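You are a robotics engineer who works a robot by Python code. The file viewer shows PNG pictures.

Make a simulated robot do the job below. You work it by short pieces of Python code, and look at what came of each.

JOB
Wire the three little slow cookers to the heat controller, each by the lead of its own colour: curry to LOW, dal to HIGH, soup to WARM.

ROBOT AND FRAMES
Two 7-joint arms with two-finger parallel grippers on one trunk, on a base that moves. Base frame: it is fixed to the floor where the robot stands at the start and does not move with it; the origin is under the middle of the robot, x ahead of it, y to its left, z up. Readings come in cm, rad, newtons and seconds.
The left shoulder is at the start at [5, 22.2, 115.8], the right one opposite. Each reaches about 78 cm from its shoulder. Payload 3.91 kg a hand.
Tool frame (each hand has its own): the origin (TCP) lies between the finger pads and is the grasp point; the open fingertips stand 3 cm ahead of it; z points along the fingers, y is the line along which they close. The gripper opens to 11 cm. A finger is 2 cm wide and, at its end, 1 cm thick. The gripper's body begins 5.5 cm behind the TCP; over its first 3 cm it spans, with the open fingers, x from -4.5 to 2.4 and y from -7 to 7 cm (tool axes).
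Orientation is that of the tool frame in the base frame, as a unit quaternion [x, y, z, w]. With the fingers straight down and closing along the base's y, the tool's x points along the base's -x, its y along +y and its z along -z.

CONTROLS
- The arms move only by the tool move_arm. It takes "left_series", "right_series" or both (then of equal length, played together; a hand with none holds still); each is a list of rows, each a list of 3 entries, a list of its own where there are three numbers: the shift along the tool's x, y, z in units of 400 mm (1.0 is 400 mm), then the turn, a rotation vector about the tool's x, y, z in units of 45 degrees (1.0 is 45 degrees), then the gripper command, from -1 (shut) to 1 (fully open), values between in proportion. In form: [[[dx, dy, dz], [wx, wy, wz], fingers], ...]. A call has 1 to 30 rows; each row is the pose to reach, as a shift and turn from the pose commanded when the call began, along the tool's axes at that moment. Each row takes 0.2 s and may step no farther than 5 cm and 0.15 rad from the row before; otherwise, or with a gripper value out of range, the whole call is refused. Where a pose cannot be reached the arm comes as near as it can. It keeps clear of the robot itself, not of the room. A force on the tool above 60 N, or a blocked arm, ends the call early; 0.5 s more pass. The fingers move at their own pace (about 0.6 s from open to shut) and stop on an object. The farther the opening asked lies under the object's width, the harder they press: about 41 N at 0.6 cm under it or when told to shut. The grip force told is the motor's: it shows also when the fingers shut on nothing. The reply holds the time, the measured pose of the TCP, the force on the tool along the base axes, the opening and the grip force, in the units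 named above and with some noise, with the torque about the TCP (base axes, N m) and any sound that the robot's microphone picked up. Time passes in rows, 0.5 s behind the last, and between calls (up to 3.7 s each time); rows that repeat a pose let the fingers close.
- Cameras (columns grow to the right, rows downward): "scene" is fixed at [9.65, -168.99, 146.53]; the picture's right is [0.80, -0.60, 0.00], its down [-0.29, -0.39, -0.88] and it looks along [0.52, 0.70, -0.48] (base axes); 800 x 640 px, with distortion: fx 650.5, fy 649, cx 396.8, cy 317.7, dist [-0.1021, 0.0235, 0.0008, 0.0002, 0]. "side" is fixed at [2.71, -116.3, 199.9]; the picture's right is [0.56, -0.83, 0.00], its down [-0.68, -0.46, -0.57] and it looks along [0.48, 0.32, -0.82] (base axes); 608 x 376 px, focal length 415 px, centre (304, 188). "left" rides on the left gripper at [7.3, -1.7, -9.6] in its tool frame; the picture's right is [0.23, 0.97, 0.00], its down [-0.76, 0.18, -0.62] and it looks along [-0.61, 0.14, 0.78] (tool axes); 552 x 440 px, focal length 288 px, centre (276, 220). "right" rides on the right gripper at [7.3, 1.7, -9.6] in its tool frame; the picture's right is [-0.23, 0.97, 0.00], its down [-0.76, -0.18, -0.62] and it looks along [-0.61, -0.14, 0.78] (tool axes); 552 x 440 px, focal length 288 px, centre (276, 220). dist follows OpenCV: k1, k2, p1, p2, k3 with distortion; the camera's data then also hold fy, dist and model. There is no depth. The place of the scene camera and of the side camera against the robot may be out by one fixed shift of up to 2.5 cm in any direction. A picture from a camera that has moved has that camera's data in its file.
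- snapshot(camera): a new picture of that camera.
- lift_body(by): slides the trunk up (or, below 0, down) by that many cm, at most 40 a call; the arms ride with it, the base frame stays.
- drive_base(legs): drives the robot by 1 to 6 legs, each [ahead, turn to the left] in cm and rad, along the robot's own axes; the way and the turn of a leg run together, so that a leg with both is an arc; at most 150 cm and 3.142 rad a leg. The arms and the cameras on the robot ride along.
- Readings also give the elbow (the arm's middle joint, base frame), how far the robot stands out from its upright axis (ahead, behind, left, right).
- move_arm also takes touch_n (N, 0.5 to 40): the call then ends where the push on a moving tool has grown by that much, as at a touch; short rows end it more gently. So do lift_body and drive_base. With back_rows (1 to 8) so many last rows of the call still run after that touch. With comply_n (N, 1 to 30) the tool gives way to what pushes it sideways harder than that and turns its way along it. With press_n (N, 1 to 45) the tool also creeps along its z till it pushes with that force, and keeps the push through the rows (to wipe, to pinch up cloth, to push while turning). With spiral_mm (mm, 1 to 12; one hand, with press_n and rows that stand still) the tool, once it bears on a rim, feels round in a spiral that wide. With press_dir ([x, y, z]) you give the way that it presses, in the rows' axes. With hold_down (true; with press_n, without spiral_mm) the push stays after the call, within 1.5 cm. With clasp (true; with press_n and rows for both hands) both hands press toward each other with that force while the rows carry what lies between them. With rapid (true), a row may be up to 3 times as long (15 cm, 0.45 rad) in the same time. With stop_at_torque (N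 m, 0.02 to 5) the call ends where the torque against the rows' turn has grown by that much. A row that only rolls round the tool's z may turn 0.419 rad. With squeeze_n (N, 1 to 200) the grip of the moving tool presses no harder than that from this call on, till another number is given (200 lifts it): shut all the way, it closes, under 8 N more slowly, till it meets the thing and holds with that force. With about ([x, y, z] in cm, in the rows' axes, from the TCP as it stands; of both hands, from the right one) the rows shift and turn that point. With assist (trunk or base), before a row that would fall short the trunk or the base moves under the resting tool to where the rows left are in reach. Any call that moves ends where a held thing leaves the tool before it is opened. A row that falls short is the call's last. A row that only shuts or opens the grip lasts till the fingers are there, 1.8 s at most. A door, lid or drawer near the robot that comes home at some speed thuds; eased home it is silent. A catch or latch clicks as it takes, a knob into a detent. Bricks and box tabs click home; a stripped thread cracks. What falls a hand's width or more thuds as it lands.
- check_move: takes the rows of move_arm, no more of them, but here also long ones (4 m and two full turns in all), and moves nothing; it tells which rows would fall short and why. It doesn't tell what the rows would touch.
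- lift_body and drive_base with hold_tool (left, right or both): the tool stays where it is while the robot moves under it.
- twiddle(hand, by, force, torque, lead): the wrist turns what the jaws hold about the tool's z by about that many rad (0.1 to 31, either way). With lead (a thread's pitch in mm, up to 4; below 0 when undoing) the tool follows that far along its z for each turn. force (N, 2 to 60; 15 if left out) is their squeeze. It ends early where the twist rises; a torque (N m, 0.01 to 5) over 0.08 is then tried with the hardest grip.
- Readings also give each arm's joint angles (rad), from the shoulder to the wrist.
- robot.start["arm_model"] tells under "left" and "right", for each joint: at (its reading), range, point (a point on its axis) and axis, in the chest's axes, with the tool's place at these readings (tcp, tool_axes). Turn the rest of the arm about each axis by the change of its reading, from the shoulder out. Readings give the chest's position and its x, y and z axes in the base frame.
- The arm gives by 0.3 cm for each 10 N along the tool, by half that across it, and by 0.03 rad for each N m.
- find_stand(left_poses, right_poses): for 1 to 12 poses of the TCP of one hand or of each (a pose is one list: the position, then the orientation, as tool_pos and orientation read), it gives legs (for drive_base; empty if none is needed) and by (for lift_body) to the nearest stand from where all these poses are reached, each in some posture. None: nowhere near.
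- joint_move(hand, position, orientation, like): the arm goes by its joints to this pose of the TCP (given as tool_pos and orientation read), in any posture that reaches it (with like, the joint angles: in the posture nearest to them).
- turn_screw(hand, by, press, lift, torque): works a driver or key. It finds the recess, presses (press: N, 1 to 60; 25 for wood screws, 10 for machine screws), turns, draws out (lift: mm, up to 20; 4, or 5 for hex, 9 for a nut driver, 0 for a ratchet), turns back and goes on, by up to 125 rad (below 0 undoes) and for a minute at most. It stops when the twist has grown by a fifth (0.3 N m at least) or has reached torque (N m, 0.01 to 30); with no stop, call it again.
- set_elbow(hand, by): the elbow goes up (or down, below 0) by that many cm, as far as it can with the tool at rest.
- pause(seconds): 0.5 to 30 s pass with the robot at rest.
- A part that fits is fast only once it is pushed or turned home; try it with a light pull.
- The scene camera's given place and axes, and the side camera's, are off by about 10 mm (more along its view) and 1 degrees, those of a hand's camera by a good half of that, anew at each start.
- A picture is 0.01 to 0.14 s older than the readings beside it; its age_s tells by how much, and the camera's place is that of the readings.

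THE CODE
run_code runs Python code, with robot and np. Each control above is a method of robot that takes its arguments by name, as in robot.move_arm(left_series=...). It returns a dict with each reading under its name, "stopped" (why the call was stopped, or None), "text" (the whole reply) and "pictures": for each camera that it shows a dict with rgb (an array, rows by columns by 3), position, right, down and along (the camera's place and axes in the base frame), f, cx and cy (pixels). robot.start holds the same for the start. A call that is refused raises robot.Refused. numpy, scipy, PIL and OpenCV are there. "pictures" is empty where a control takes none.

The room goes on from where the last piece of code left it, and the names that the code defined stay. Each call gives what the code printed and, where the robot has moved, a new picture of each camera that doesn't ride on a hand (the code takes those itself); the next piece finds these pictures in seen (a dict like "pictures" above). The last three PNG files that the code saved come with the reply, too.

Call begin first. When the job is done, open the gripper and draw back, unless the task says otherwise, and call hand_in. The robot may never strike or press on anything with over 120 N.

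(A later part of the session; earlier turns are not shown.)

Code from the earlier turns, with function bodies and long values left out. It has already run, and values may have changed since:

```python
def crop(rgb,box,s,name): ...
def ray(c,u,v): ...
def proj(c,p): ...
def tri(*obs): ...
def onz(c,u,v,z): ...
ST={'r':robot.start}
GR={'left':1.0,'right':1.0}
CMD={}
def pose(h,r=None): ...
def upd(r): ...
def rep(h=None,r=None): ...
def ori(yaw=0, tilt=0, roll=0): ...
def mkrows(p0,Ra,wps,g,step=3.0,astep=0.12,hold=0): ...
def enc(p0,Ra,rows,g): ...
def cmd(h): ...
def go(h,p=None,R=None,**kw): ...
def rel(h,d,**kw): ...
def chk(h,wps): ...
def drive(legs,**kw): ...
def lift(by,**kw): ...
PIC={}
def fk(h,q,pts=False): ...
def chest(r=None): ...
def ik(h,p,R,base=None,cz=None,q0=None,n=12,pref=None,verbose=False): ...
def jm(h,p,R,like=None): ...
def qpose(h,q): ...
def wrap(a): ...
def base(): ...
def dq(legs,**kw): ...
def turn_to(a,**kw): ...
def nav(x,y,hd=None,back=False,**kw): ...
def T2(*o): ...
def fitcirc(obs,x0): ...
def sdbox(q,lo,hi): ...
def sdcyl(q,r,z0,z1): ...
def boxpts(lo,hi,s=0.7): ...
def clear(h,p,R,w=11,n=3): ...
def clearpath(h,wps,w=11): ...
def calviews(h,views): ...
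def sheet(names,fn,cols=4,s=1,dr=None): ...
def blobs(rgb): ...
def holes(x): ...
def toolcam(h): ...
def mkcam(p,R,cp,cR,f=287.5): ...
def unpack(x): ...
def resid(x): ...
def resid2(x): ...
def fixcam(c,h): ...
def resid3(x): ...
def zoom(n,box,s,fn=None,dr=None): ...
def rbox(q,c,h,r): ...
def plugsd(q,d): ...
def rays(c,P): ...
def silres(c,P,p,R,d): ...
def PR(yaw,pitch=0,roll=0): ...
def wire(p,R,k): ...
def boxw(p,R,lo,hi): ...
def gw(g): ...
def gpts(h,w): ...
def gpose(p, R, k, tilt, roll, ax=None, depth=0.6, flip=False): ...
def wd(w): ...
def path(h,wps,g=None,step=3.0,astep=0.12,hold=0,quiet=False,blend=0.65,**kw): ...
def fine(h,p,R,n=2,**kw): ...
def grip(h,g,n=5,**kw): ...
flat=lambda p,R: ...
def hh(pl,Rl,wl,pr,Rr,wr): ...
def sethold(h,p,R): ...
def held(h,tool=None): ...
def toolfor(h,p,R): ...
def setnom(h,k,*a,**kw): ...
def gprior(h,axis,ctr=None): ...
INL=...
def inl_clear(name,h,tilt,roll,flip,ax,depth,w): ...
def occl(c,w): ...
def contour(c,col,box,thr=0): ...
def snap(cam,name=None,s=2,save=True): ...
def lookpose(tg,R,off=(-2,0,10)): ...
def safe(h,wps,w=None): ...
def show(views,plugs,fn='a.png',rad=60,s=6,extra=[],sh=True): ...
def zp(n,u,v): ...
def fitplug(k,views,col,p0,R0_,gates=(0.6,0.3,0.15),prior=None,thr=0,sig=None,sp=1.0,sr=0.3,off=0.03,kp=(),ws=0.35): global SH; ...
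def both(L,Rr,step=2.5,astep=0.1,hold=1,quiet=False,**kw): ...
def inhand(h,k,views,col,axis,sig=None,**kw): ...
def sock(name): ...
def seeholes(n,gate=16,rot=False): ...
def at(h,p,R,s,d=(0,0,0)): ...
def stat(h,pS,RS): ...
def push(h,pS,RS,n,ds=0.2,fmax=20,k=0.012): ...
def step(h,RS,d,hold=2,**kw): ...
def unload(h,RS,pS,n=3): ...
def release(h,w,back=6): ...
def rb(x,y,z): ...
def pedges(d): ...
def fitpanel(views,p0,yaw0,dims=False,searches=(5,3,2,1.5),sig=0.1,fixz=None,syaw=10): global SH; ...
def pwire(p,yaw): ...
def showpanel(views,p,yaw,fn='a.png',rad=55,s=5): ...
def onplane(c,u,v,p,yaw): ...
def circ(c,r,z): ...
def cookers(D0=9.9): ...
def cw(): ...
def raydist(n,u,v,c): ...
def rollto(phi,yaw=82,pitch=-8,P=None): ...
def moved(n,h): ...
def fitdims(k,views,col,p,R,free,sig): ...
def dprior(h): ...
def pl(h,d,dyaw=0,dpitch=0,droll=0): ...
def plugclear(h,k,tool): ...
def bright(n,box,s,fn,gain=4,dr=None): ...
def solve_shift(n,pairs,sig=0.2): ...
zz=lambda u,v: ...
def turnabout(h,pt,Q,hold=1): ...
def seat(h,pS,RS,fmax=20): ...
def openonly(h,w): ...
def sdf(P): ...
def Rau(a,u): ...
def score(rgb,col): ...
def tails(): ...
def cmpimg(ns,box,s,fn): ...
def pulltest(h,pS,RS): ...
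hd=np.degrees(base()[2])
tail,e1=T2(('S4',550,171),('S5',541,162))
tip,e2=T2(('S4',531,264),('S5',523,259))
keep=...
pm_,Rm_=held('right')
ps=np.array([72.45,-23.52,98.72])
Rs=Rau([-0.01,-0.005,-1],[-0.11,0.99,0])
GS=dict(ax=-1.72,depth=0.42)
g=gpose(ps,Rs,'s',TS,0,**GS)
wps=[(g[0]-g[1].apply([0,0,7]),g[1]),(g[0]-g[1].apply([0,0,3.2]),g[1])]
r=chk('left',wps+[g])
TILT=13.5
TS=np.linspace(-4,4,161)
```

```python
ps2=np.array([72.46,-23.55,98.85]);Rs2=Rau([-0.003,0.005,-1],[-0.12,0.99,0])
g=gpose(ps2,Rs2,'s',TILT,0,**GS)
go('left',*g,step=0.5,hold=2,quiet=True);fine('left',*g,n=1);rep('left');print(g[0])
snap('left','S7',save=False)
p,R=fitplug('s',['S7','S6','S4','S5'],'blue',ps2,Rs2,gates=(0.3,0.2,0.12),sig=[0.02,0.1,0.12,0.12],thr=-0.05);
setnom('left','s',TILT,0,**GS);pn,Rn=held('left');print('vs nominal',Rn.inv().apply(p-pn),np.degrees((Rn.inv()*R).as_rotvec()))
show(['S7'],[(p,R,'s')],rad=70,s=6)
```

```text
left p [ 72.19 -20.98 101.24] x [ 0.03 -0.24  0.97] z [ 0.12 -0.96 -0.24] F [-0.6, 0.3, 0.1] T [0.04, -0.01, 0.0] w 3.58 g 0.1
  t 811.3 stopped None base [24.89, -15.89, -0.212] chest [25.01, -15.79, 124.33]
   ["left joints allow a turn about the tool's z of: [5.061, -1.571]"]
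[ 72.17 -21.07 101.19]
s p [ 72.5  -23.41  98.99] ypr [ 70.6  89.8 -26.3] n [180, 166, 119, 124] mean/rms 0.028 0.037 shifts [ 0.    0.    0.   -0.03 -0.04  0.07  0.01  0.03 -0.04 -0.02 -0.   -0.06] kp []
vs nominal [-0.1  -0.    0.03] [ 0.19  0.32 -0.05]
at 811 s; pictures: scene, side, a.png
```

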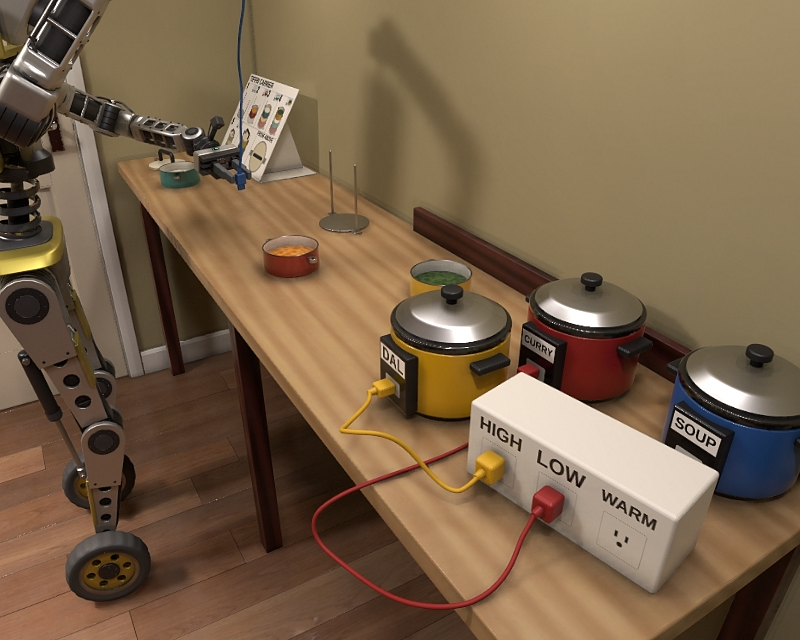

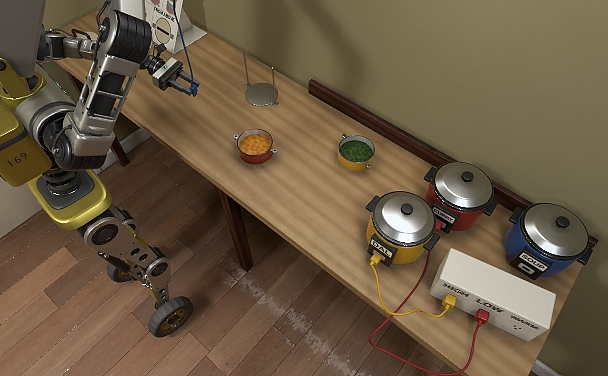

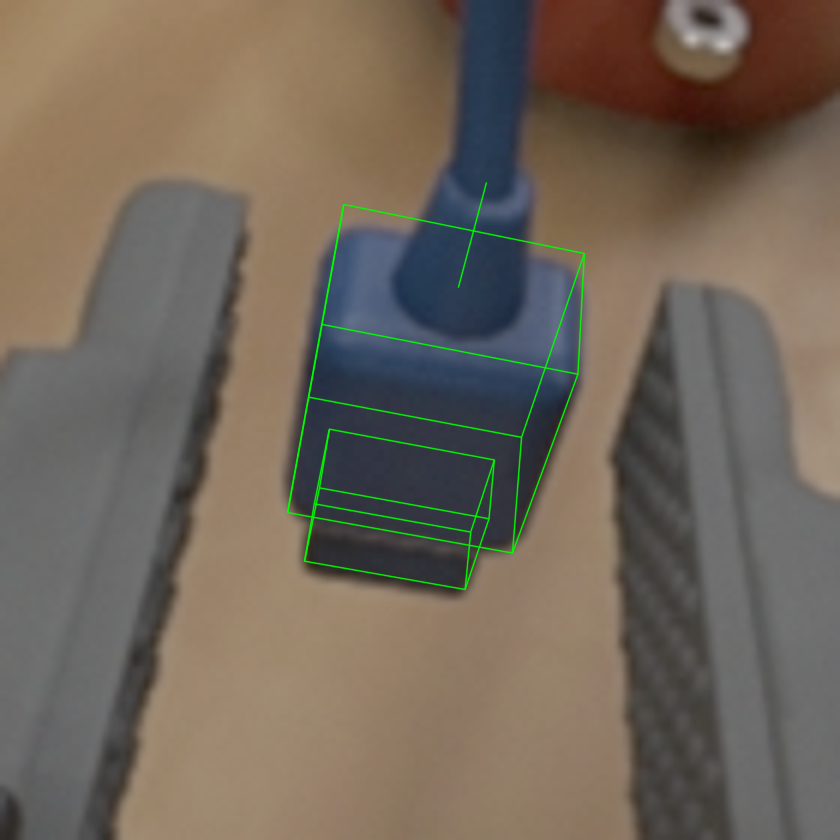

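```python
sethold('left',pn+Rn.apply([-0.03,0,0]),Rn)
rows=[[[0,0,0],[0,0,0],float(wd(w))] for w in (3.3,3.0,2.7,2.4,2.1,1.8,1.4,0.5,0,0)]
upd(robot.move_arm(left_series=rows));GR['left']=-1;CMD.pop('left',None);rep('left')
snap('left','S8b',save=False)
show(['S8b'],[(*held('left'),'s')],rad=70,s=6,sh=False)
if 2.15<ST['r']['left_width']<2.4:
    w=toolfor('right',rb(54,-13,125),PR(hd+12,-15,5));print(safe('right',[w]));r=chk('right',[w])
    if 'every row' in r['text']: go('right',*w,step=1.2,astep=0.05,hold=1,quiet=True)
    print(tails(),ST['r']['right_contact_force'],ST['r']['right_elbow'])
    wps=[toolfor('left',rb(46,9,106),PR(85,50,0)),toolfor('left',rb(45,11,112),PR(55,10,0)),toolfor('left',rb(45,12,117),PR(hd+5,-5,0))]
    print(safe('left',wps));r=chk('left',wps)
    if 'every row' in r['text']:
        for w in wps:
            go('left',*w,step=1.2,astep=0.07,quiet=True);print(tails(),ST['r']['left_contact_force'],ST['r']['left_elbow'],ST['r']['left_width'])
    rep();snap('left','L0');snap('right','R0')
```

```text
left p [ 72.22 -20.97 101.23] x [ 0.03 -0.24  0.97] z [ 0.12 -0.96 -0.24] F [0.5, -1.1, 1.0] T [-0.01, 0.04, 0.0] w 2.29 g 34.6
  t 813.5 stopped None base [24.89, -15.89, -0.212] chest [25.01, -15.79, 124.33]
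   ["left joints allow a turn about the tool's z of: [5.061, -1.571]"]
((26.65, 'fing', 'rod2'), (24.27, 'cam', 'fing'))
every row is in reach
27.0 [-0.1, 0.2, -0.8] [38.65, -60.5, 139.66]
((13.77, 'fing', 'table'), (8.23, 'cam', 'body'))
every row is in reach
25.7 [0.2, 0.3, 0.1] [59.76, 20.63, 125.25] 2.29
25.0 [-0.2, 0.4, -0.9] [62.17, 10.88, 134.03] 2.29
28.1 [-0.3, -0.4, -1.1] [59.79, 16.07, 135.26] 2.29
left p [ 68.92 -13.29 119.26] x [-0.94  0.12 -0.32] z [ 0.31 -0.04 -0.95] F [-0.3, -0.4, -1.1] T [0.01, -0.02, 0.0] w 2.29 g 34.6
right p [ 72.03 -40.18 126.31] x [-0.81  0.03 -0.58] z [ 0.58  0.09 -0.81] F [-0.3, 0.3, 0.1] T [0.01, 0.02, -0.02] w 2.68 g 40.6
  t 827.9 stopped None base [24.89, -15.89, -0.212] chest [25.06, -15.9, 124.26]
   ["left joints allow a turn about the tool's z of: [4.363, -1.571]"]
at 828 s; pictures: scene, side, a.png, L0.png, R0.png
```

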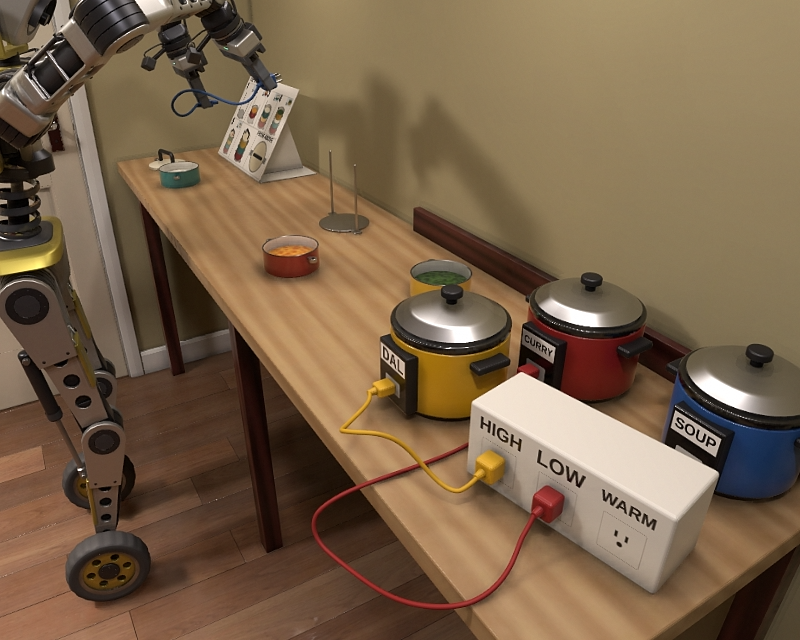

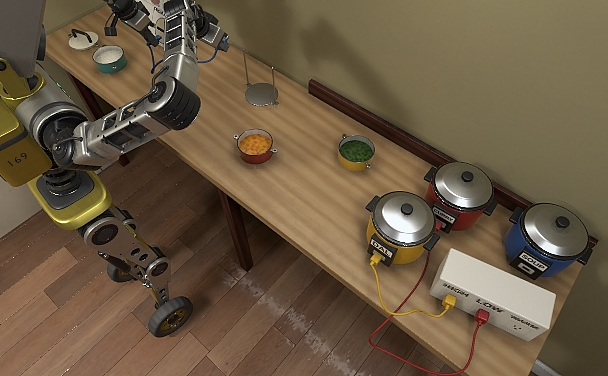

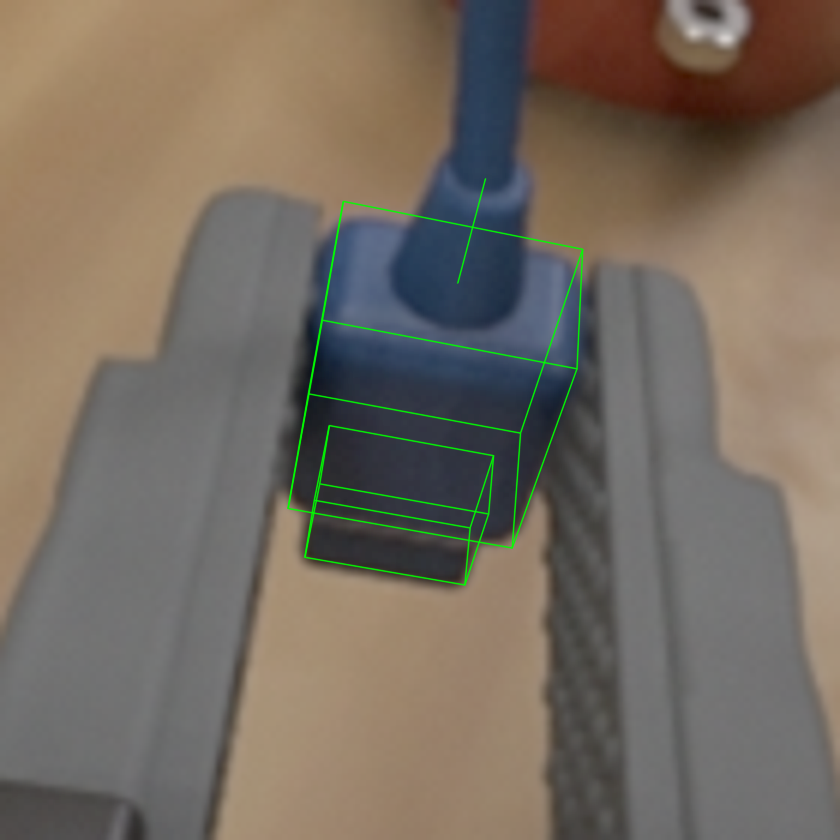

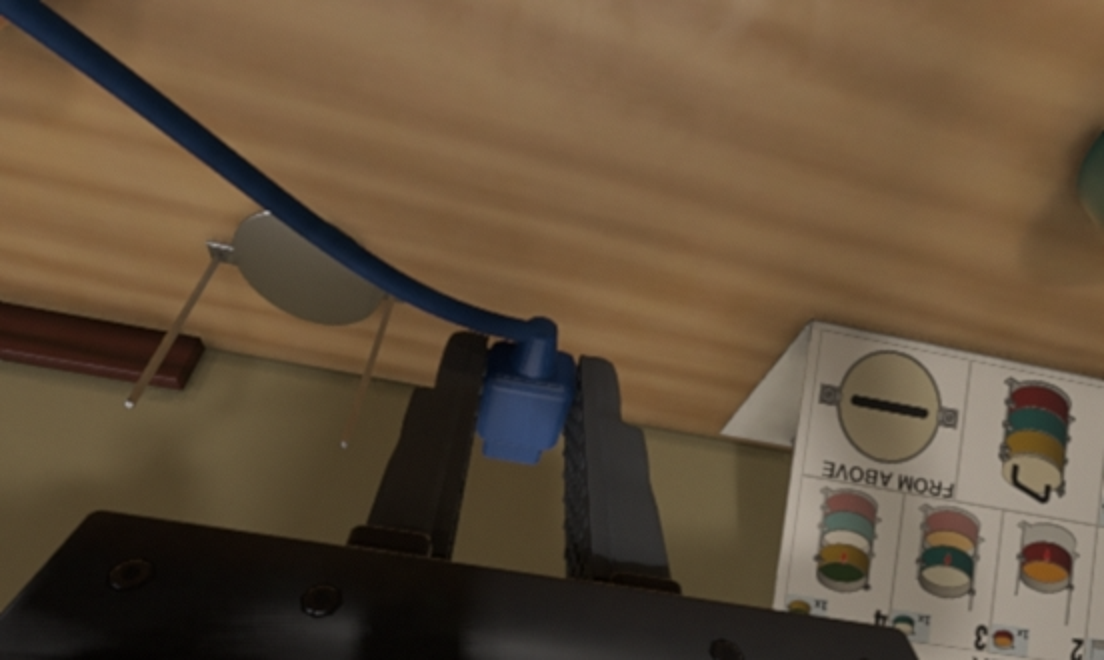

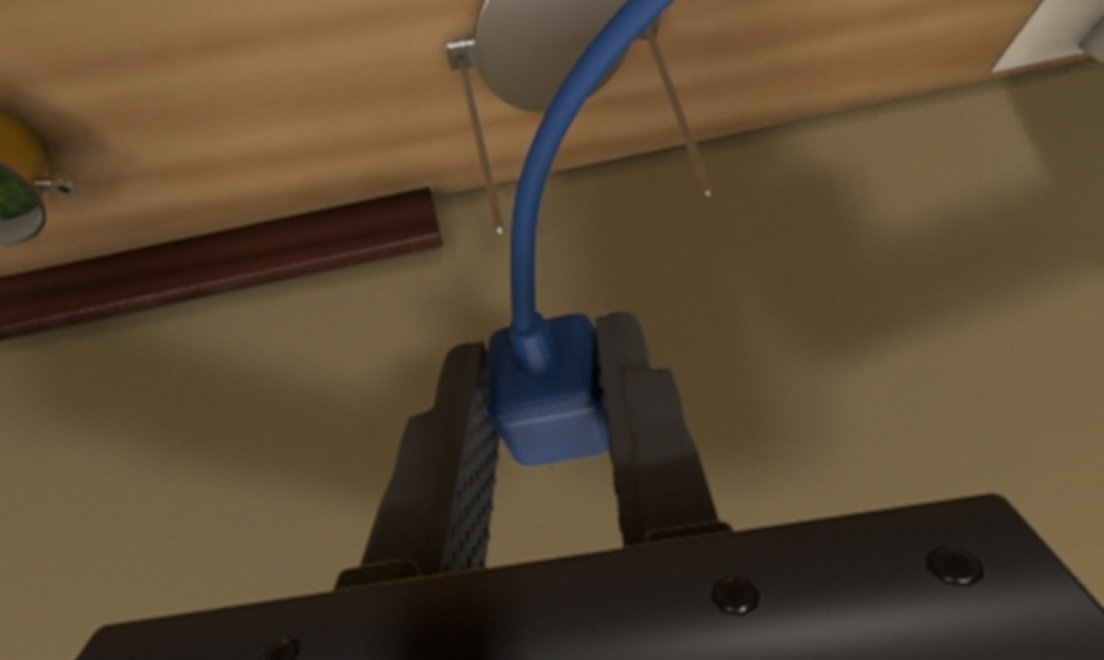

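```python
pW,RW=sock('WARM');pU,RU=INL['soup'][0],PR(INL['soup'][1])
qL=ST['r']['left_joint angles'];qR=ST['r']['right_joint angles']
for bb in ((14,-157,0),(18,-160,0),(14,-160,0.15)):
    print(bb)
    ik('left',*at('left',pU,RU,0),base=bb,cz=124,q0=qL,verbose=True);ik('left',*at('left',pU,RU,-2,(0,0,16)),base=bb,cz=124,q0=qL,verbose=True)
    ik('right',*toolfor('right',[78,-176,97],PR(-50)),base=bb,cz=124,q0=qR,verbose=True);ik('right',*at('right',pW,RW,-7),base=bb,cz=124,q0=qR,verbose=True);ik('right',*at('right',pW,RW,0),base=bb,cz=124,q0=qR,verbose=True)
hd=np.degrees(base()[2])
L=toolfor('left',rb(46,15,117),PR(hd-7));Rr=toolfor('right',rb(48,-15,117),PR(hd-15))
a=chk('left',[L]);b=chk('right',[Rr])
if 'every row' in a['text'] and 'every row' in b['text']: both(L,Rr,step=1.5,astep=0.06)
print(tails())
```

```text
(14, -157, 0)
   0.0012 [ 1.26  0.44 -1.41  1.09  1.19 -1.26  0.56] elbow [  45.62 -124.01  115.91]
   0.0025 [ 1.68  0.54 -1.6   1.3   1.51 -1.43  0.65] elbow [  45.38 -121.13  126.81]
   0.0028 [ 1.44  0.25 -1.57  0.89  1.14 -1.45  1.56] elbow [  48.07 -184.65  120.08]
   0.0071 [ 1.28 -0.14 -1.73  1.61  0.93 -1.52  1.72] elbow [  46.9  -173.06  115.42]
   0.0063 [ 1.27 -0.16 -1.65  1.36  0.94 -1.44  1.49] elbow [  46.72 -172.64  115.17]
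(18, -160, 0)
   0.0011 [ 1.25  0.62 -1.44  1.36  1.18 -1.27  0.65] elbow [  47.09 -122.03  116.16]
   0.0025 [ 1.7   0.72 -1.62  1.54  1.51 -1.43  0.72] elbow [  46.58 -119.76  127.  ]
   0.0034 [ 1.48  0.3  -1.67  1.14  1.2  -1.48  1.76] elbow [  51.88 -189.15  121.2 ]
   0.0105 [ 1.23 -0.26 -1.73  1.58  0.9  -1.59  1.8 ] elbow [  49.54 -172.64  114.33]
   0.009 [ 1.24 -0.25 -1.67  1.36  0.91 -1.49  1.58] elbow [  49.71 -172.83  114.62]
(14, -160, 0.15)
   0.0015 [ 1.28  0.21 -1.38  0.83  1.19 -1.25  0.36] elbow [  43.05 -128.84  115.84]
   0.0025 [ 1.65  0.34 -1.56  1.09  1.51 -1.43  0.49] elbow [  42.71 -125.    126.36]
   0.0031 [ 1.46  0.46 -1.63  1.11  1.18 -1.48  1.72] elbow [  51.07 -188.36  120.96]
   0.0066 [ 1.32 -0.09 -1.75  1.61  0.97 -1.52  1.83] elbow [  49.69 -172.36  116.32]
   0.0053 [ 1.3  -0.08 -1.67  1.38  0.97 -1.45  1.6 ] elbow [  49.68 -172.68  115.92]
every row is in reach
every row is in reach
left p [ 70.76 -10.15 119.58] x [-0.92  0.32 -0.24] z [ 0.22 -0.08 -0.97] F [0.1, -0.6, -0.2] T [0.05, 0.0, 0.03] w 2.29 g 34.8
right p [ 66.25 -39.62 119.01] x [-0.84  0.43 -0.34] z [ 0.3  -0.16 -0.94] F [-0.8, -0.4, -0.4] T [-0.03, -0.04, 0.0] w 2.68 g 40.6
  t 830.5 stopped None base [24.89, -15.89, -0.212] chest [25.05, -15.92, 124.26]
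   ["left joints allow a turn about the tool's z of: [4.014, -1.92]", "right joints allow a turn about the tool's z of: [1.745, -4.363]"]
29.7
at 831 s; pictures: scene, side
```

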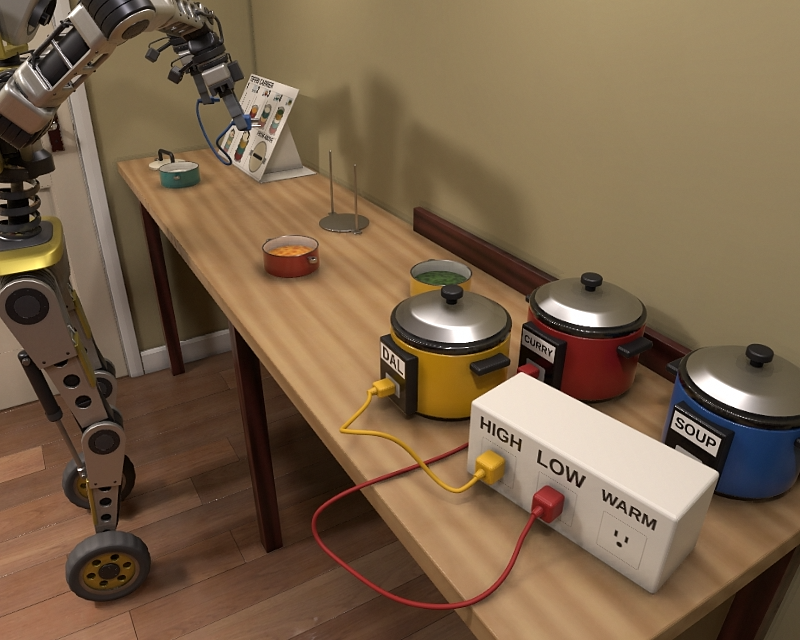

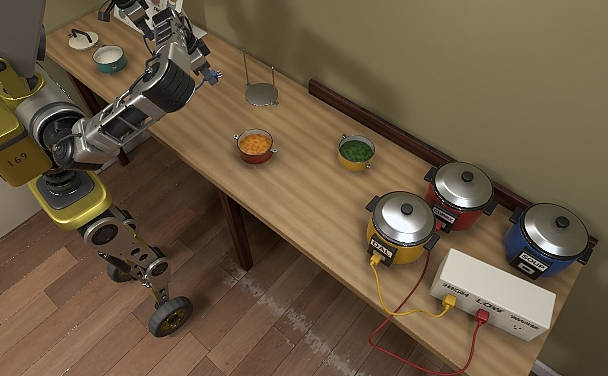

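```python
dq([[-29,0]]);nav(-3,-153,0);rep();print(tails())
snap('left','L0');snap('right','R0')
```

```text
base [  -5.46 -152.16    0.03]
left p [  37.67 -135.84  119.49] x [-0.97  0.09 -0.24] z [ 0.23 -0.03 -0.97] F [0.7, 0.8, 0.4] T [0.02, -0.01, 0.04] w 2.29 g 34.4
right p [  40.42 -165.5   119.  ] x [-0.91  0.22 -0.34] z [ 0.33 -0.08 -0.94] F [-0.4, -0.4, -0.4] T [-0.03, 0.0, -0.09] w 2.68 g 41.1
  t 849.7 stopped None base [-5.46, -152.16, 0.029] chest [-5.34, -152.29, 124.21]
29.6
at 850 s; pictures: scene, side, L0.png, R0.png
```

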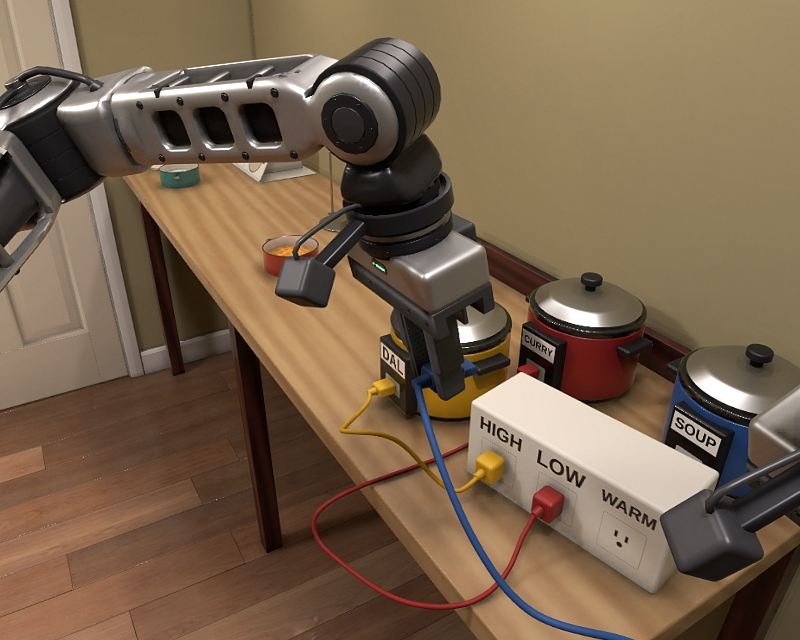

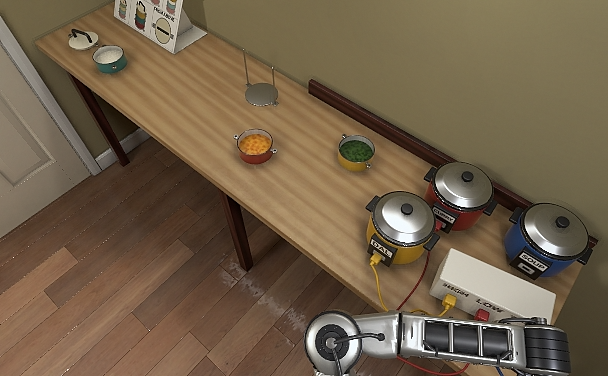

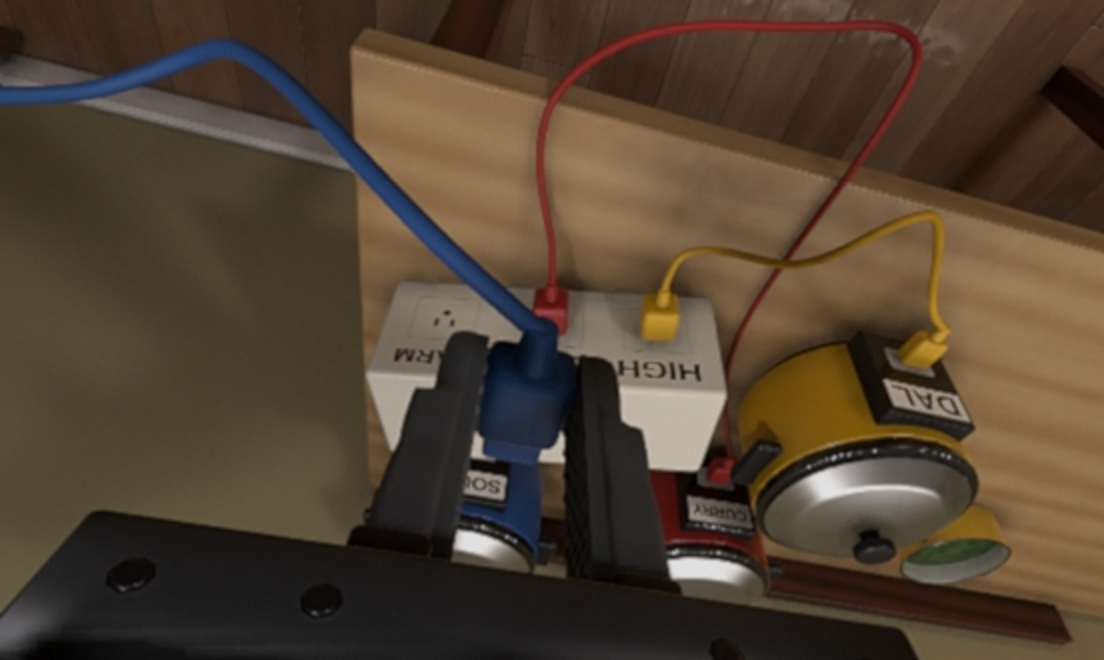

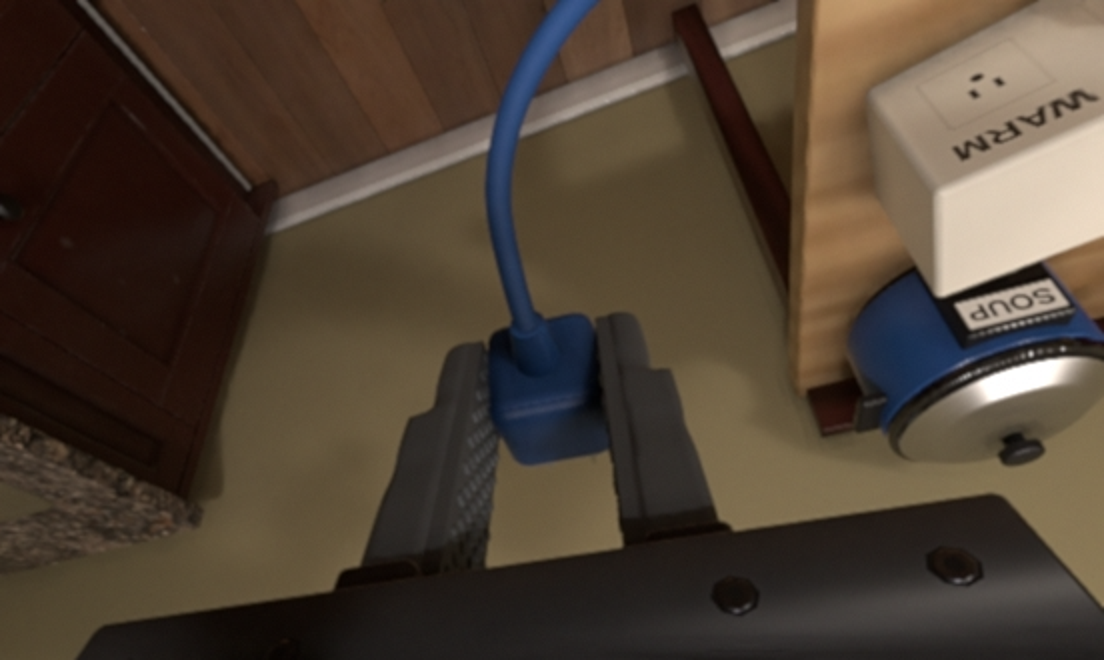

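```python
dq([[20,0]]);rep()
def rpl(a,l,u): return toolfor('left',pU+RU.apply([a,l,u]),RU)
WL=[rpl(-1.0,-16,12),rpl(-1.0,-12,5),rpl(-1.65,-6.5,3.6),rpl(-1.85,-3,2.4),rpl(-1.9,0,1.2),rpl(-1.9,0,0)]
prev=None
for w in WL:
    rows=[w] if prev is None else mkrows(*prev,[w],0,0.7,0.1)
    print(w[0].round(1),min(clear('left',p,R,2.3,1)[0] for p,R in rows),min(plugclear('left','s',(p,R)) for p,R in rows));prev=w
WR=[toolfor('right',[76,-186,104],PR(-50)),toolfor('right',[78,-183,97],PR(-55)),toolfor('right',[78,-179,96],PR(-55)),toolfor('right',[78,-177,95],PR(-55))]
chk('left',WL);chk('right',WR);print([clear('right',*w,2.7,1) for w in WR])
```

```text
left p [  57.84 -135.15  119.59] x [-0.97  0.09 -0.24] z [ 0.23 -0.03 -0.97] F [0.3, -0.8, 0.3] T [0.03, -0.02, -0.01] w 2.29 g 34.9
right p [  60.6  -164.72  118.95] x [-0.92  0.21 -0.34] z [ 0.33 -0.08 -0.94] F [0.3, 0.2, -0.6] T [0.0, -0.03, 0.0] w 2.68 g 41.8
  t 851.8 stopped None base [14.59, -151.6, 0.036] chest [14.77, -151.78, 124.27]
[  71.1 -156.1  105.9] (8.35, 'fing', 'ctl') (9.05, 'ctl')
[  71.6 -152.1   98.9] (3.01, 'fing', 'ctl') (4.44, 'ctl')
[  71.6 -146.5   97.5] (1.4, 'fing', 'ctl') (1.13, 'ctl')
[  71.8 -143.    96.3] (1.18, 'fing', 'ctl') (0.53, 'soup')
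[  72.1 -140.1   95.1] (1.31, 'fing', 'ctl') (0.6, 'soup')
[  72.1 -140.1   93.9] (0.66, 'body', 'ctl') (0.64, 'soup')
every row is in reach
every row is in reach
[[(15.86, 'fing', 'table')], [(8.86, 'fing', 'table')], [(7.86, 'fing', 'table')], [(6.86, 'fing', 'table')]]
at 852 s; pictures: scene, side
```

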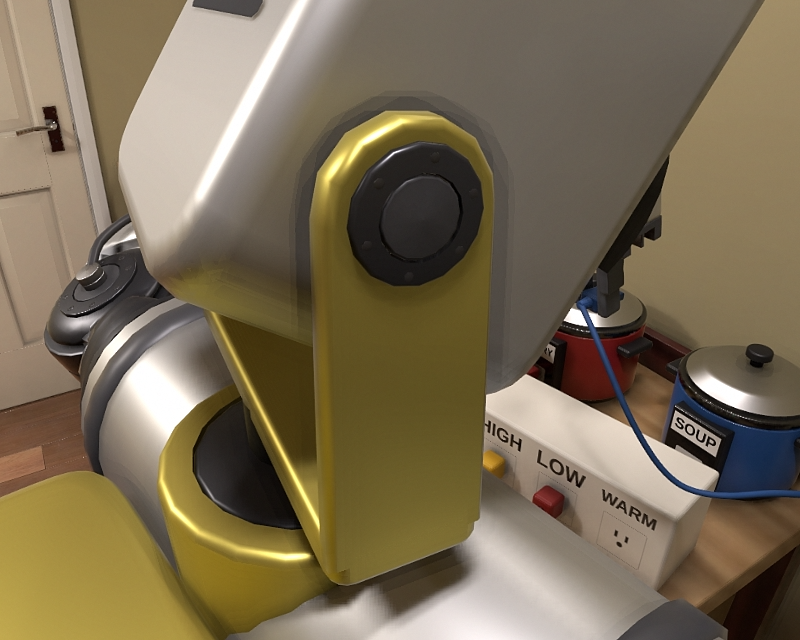

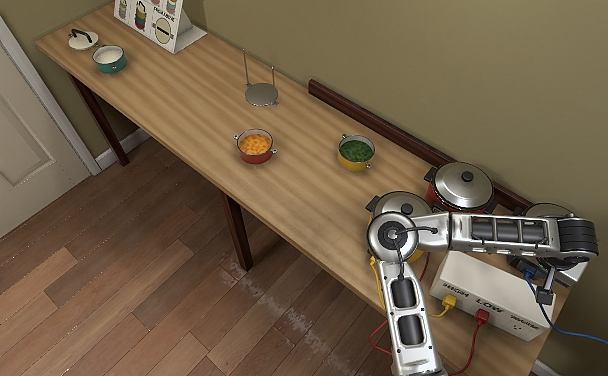

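```python
L=rpl(-3.5,0,16);Rr=toolfor('right',[77,-174,109],PR(-40))
print(safe('left',[L]),safe('right',[Rr]));both(L,Rr,step=1.5,astep=0.06,hold=3,quiet=True);print(tails())
snap('left','U0')
pp,yw,_=fitpanel(['U0'],pU,INL['soup'][1],sig=0.02,fixz=pU[2])
both(WL[0],toolfor('right',[76,-189,105],PR(-50)),step=1.2,astep=0.06,hold=3);print(tails())
snap('left','U1');snap('right','U1r')
```

```text
((8.67, 'fing', 'ctl'), (15.03, 'wrist', 'body')) ((17.0, 'body', 'wall'), (17.6, 'body', 'cam'))
32.4
['U0'] p [  76.15 -140.5    91.32] yaw -6.49 n [72] cost 10.6 dims  sh [-0.    0.   -0.02]
left p [  71.28 -155.93  106.09] x [-0.97  0.11 -0.23] z [ 0.23 -0.03 -0.97] F [-0.6, -0.6, 0.4] T [0.0, -0.01, 0.04] w 2.29 g 34.6
right p [  74.21 -187.08  107.01] x [-0.61  0.72 -0.34] z [ 0.23 -0.26 -0.94] F [0.6, -0.5, -0.4] T [-0.02, -0.02, -0.03] w 2.68 g 40.8
  t 859.9 stopped None base [14.62, -151.6, 0.036] chest [14.82, -151.67, 124.29]
   ["left joints allow a turn about the tool's z of: [3.84, -2.094]", "right joints allow a turn about the tool's z of: [1.571, -4.363]"]
30.6
at 860 s; pictures: scene, side, U0.png, U1.png, U1r.png
```

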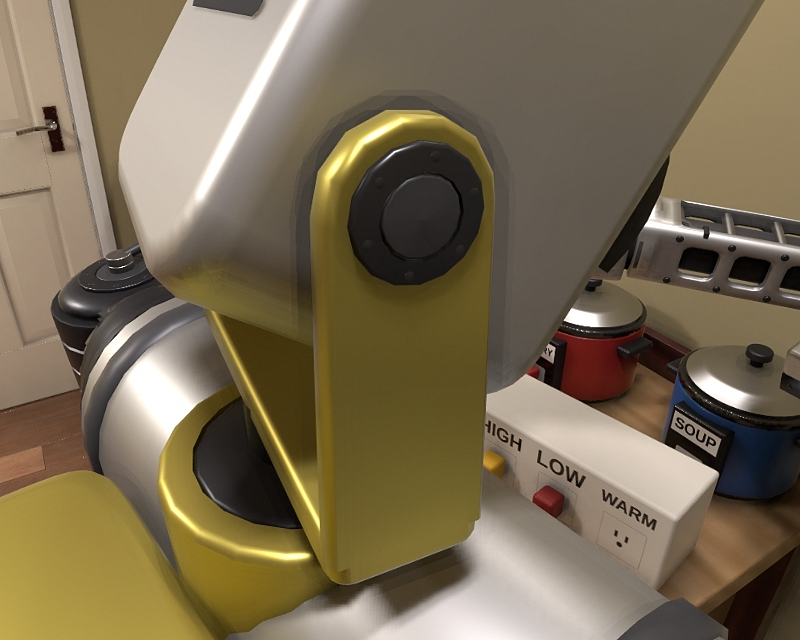

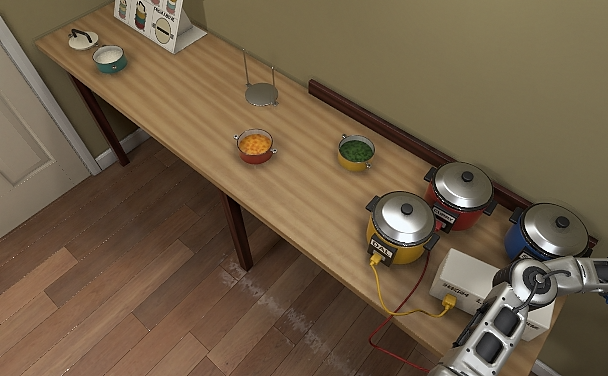

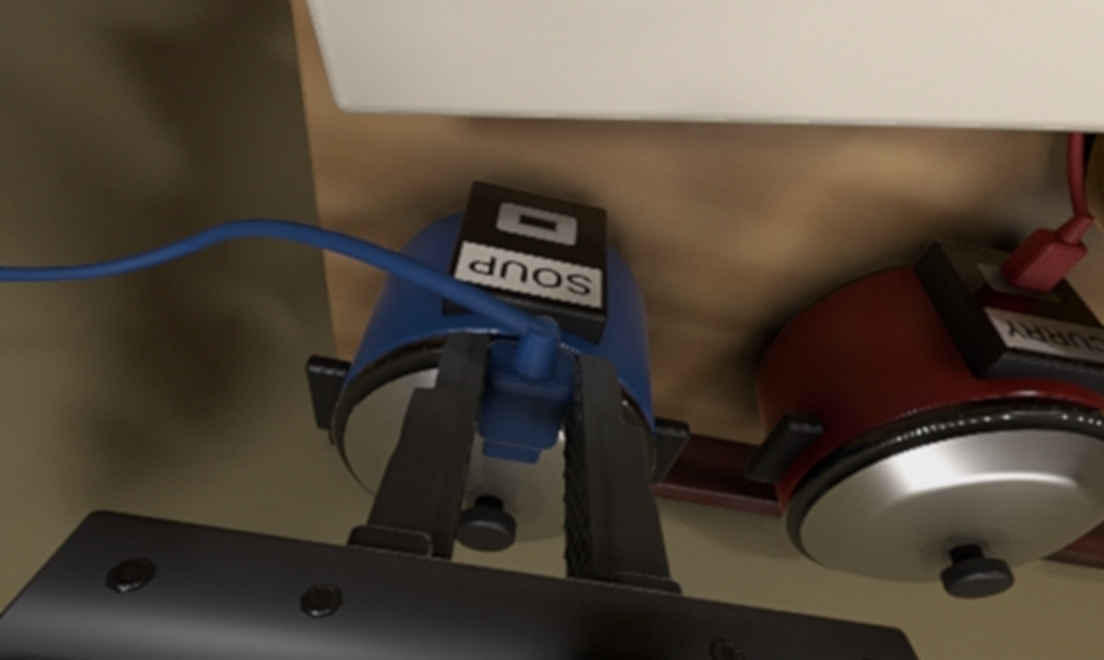

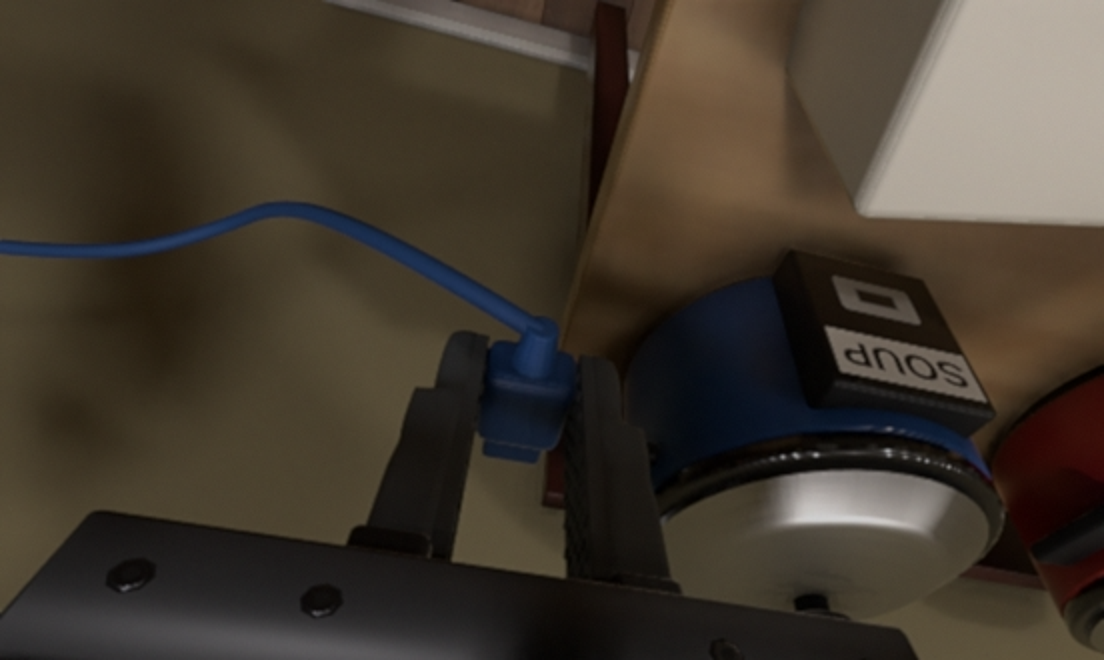

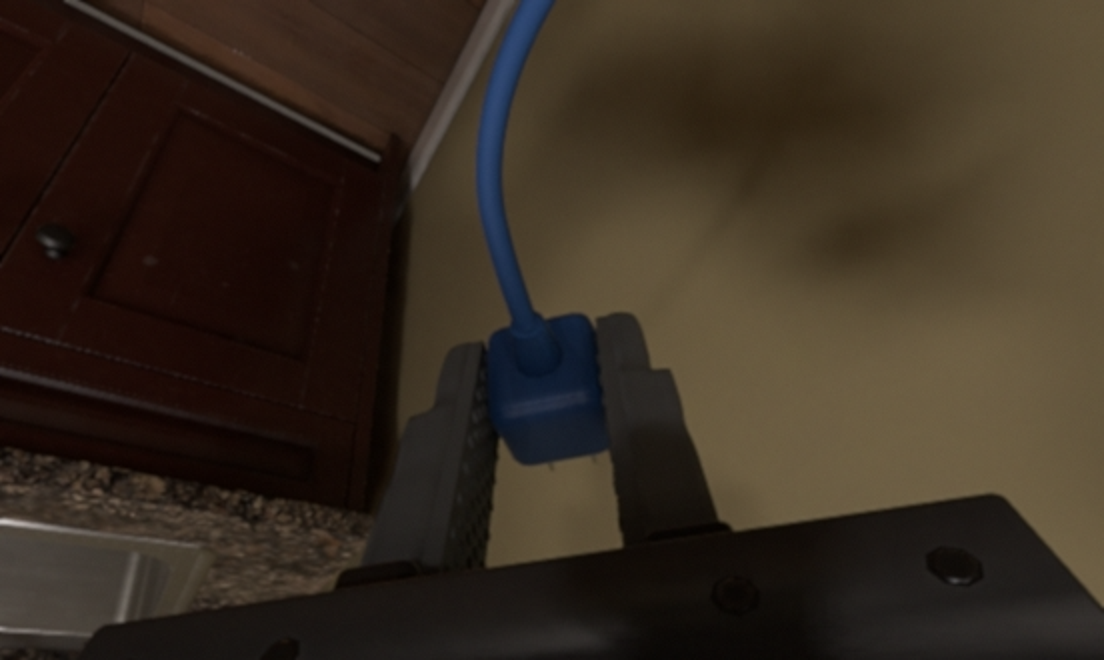

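```python
pp,yw,_=fitpanel(['U0','U1','G1','G2'],pU,INL['soup'][1],sig=0.1)
pU=np.array([76.19,-140.52,91.38])
WL=[rpl(-1.0,-12,5),rpl(-1.7,-6.5,3.6),rpl(-1.95,-3,2.4),rpl(-2.0,0,1.2),rpl(-2.0,0,0)]
WR=[toolfor('right',[76,-186,98],PR(-50)),toolfor('right',[77,-181,97],PR(-50)),toolfor('right',[77,-178,96],PR(-50)),toolfor('right',[77,-175,96],PR(-50))]
for i in range(2):
    r=both(WL[i],WR[i],step=0.7,hold=2,touch_n=4);print(tails())
    if r['stopped']: break
snap('left','U2')
```

```text
['U0', 'U1', 'G1', 'G2'] p [  76.27 -140.48   91.34] yaw -6.53 n [72, 72, 72, 72] cost 36.4 dims  sh [-0.04 -0.03 -0.14 -0.    0.18  0.02 -0.06  0.02  0.    0.11 -0.18  0.12]
left p [  71.42 -152.17   98.94] x [-0.97  0.11 -0.23] z [ 0.23 -0.03 -0.97] F [-0.5, 0.1, 0.3] T [0.04, 0.01, -0.03] w 2.29 g 34.4
right p [  74.5  -184.16  100.  ] x [-0.6   0.72 -0.34] z [ 0.22 -0.26 -0.94] F [0.4, 0.2, -0.4] T [0.0, 0.02, -0.03] w 2.68 g 40.7
  t 863.8 stopped None base [14.61, -151.6, 0.036] chest [14.81, -151.67, 124.29]
   ["left joints allow a turn about the tool's z of: [3.84, -2.094]", "right joints allow a turn about the tool's z of: [1.396, -4.363]"]
31.4
left p [  71.65 -146.69   97.49] x [-0.96  0.11 -0.23] z [ 0.23 -0.03 -0.97] F [-1.7, -0.3, -0.1] T [0.01, 0.01, 0.02] w 2.29 g 34.6
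right p [  75.32 -178.95   98.85] x [-0.6   0.72 -0.34] z [ 0.22 -0.26 -0.94] F [0.0, 0.1, 0.5] T [0.0, 0.02, -0.04] w 2.68 g 40.7
  t 866.7 stopped None base [14.61, -151.6, 0.036] chest [14.84, -151.72, 124.39]
   ["left joints allow a turn about the tool's z of: [3.84, -2.094]", "right joints allow a turn about the tool's z of: [1.396, -4.538]"]
31.8
at 867 s; pictures: scene, side, U2.png
```

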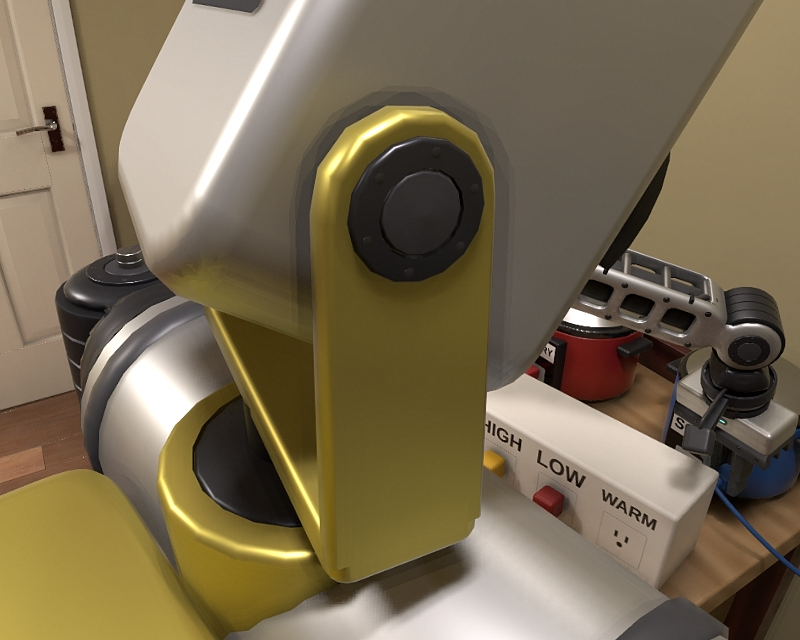

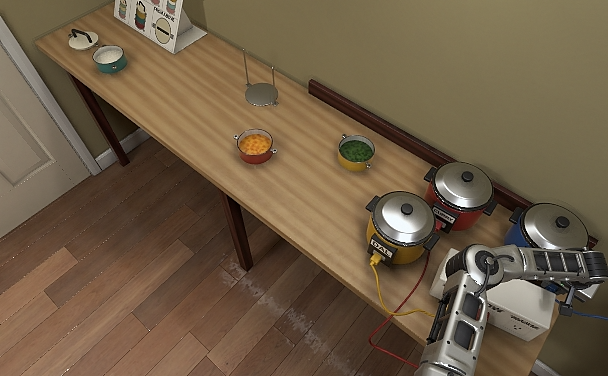

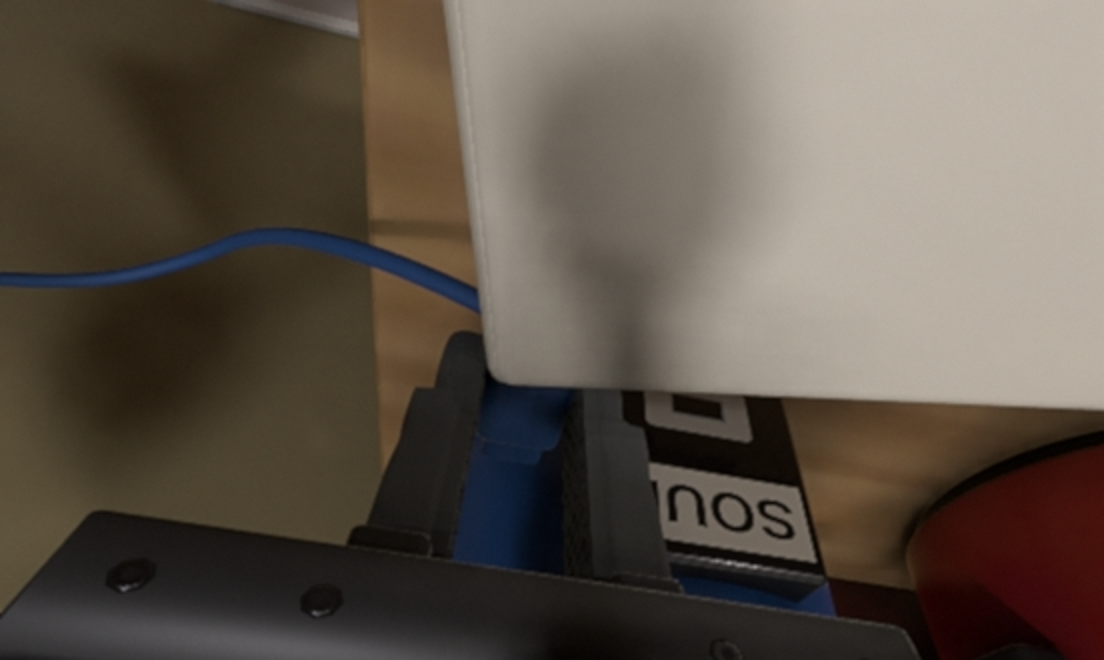

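```python
for i in (2,3):
    r=both(WL[i],WR[i],step=0.6,hold=2,touch_n=4,quiet=True);print(tails(),r['stopped'],r['left_contact_force'])
    if r['stopped']: break
if not r['stopped']:
    wps=[([73,-170,99],ori(10,30,0)),([71,-164,98],ori(55,50,0)),([70.5,-162,96.5],ori(85,66,0))]
    print(safe('right',wps));r=chk('right',wps)
    if 'every row' in r['text']:
        for w in wps:
            go('right',*w,step=1.2,astep=0.07,quiet=True);print(tails(),ST['r']['right_contact_force'],ST['r']['left_contact_force'],ST['r']['right_elbow'])
        go('right',hold=2,quiet=True);snap('right','V0');snap('left','U3')
```

```text
32.9 None [0.9, -0.1, 0.2]
32.7 None [0.6, -1.2, -0.1]
((3.67, 'cam', 'table'), (13.97, 'body', 'fing'))
every row is in reach
30.6 [-0.5, 0.3, -0.6] [0.4, 0.1, -0.6] [45.23, -190.34, 127.75]
24.4 [-0.1, -0.7, 0.3] [-0.6, -0.4, -0.5] [42.97, -193.49, 121.76]
21.6 [0.0, -0.2, -0.4] [-0.4, 0.0, -1.0] [42.92, -189.73, 111.57]
at 881 s; pictures: scene, side, V0.png, U3.png
```

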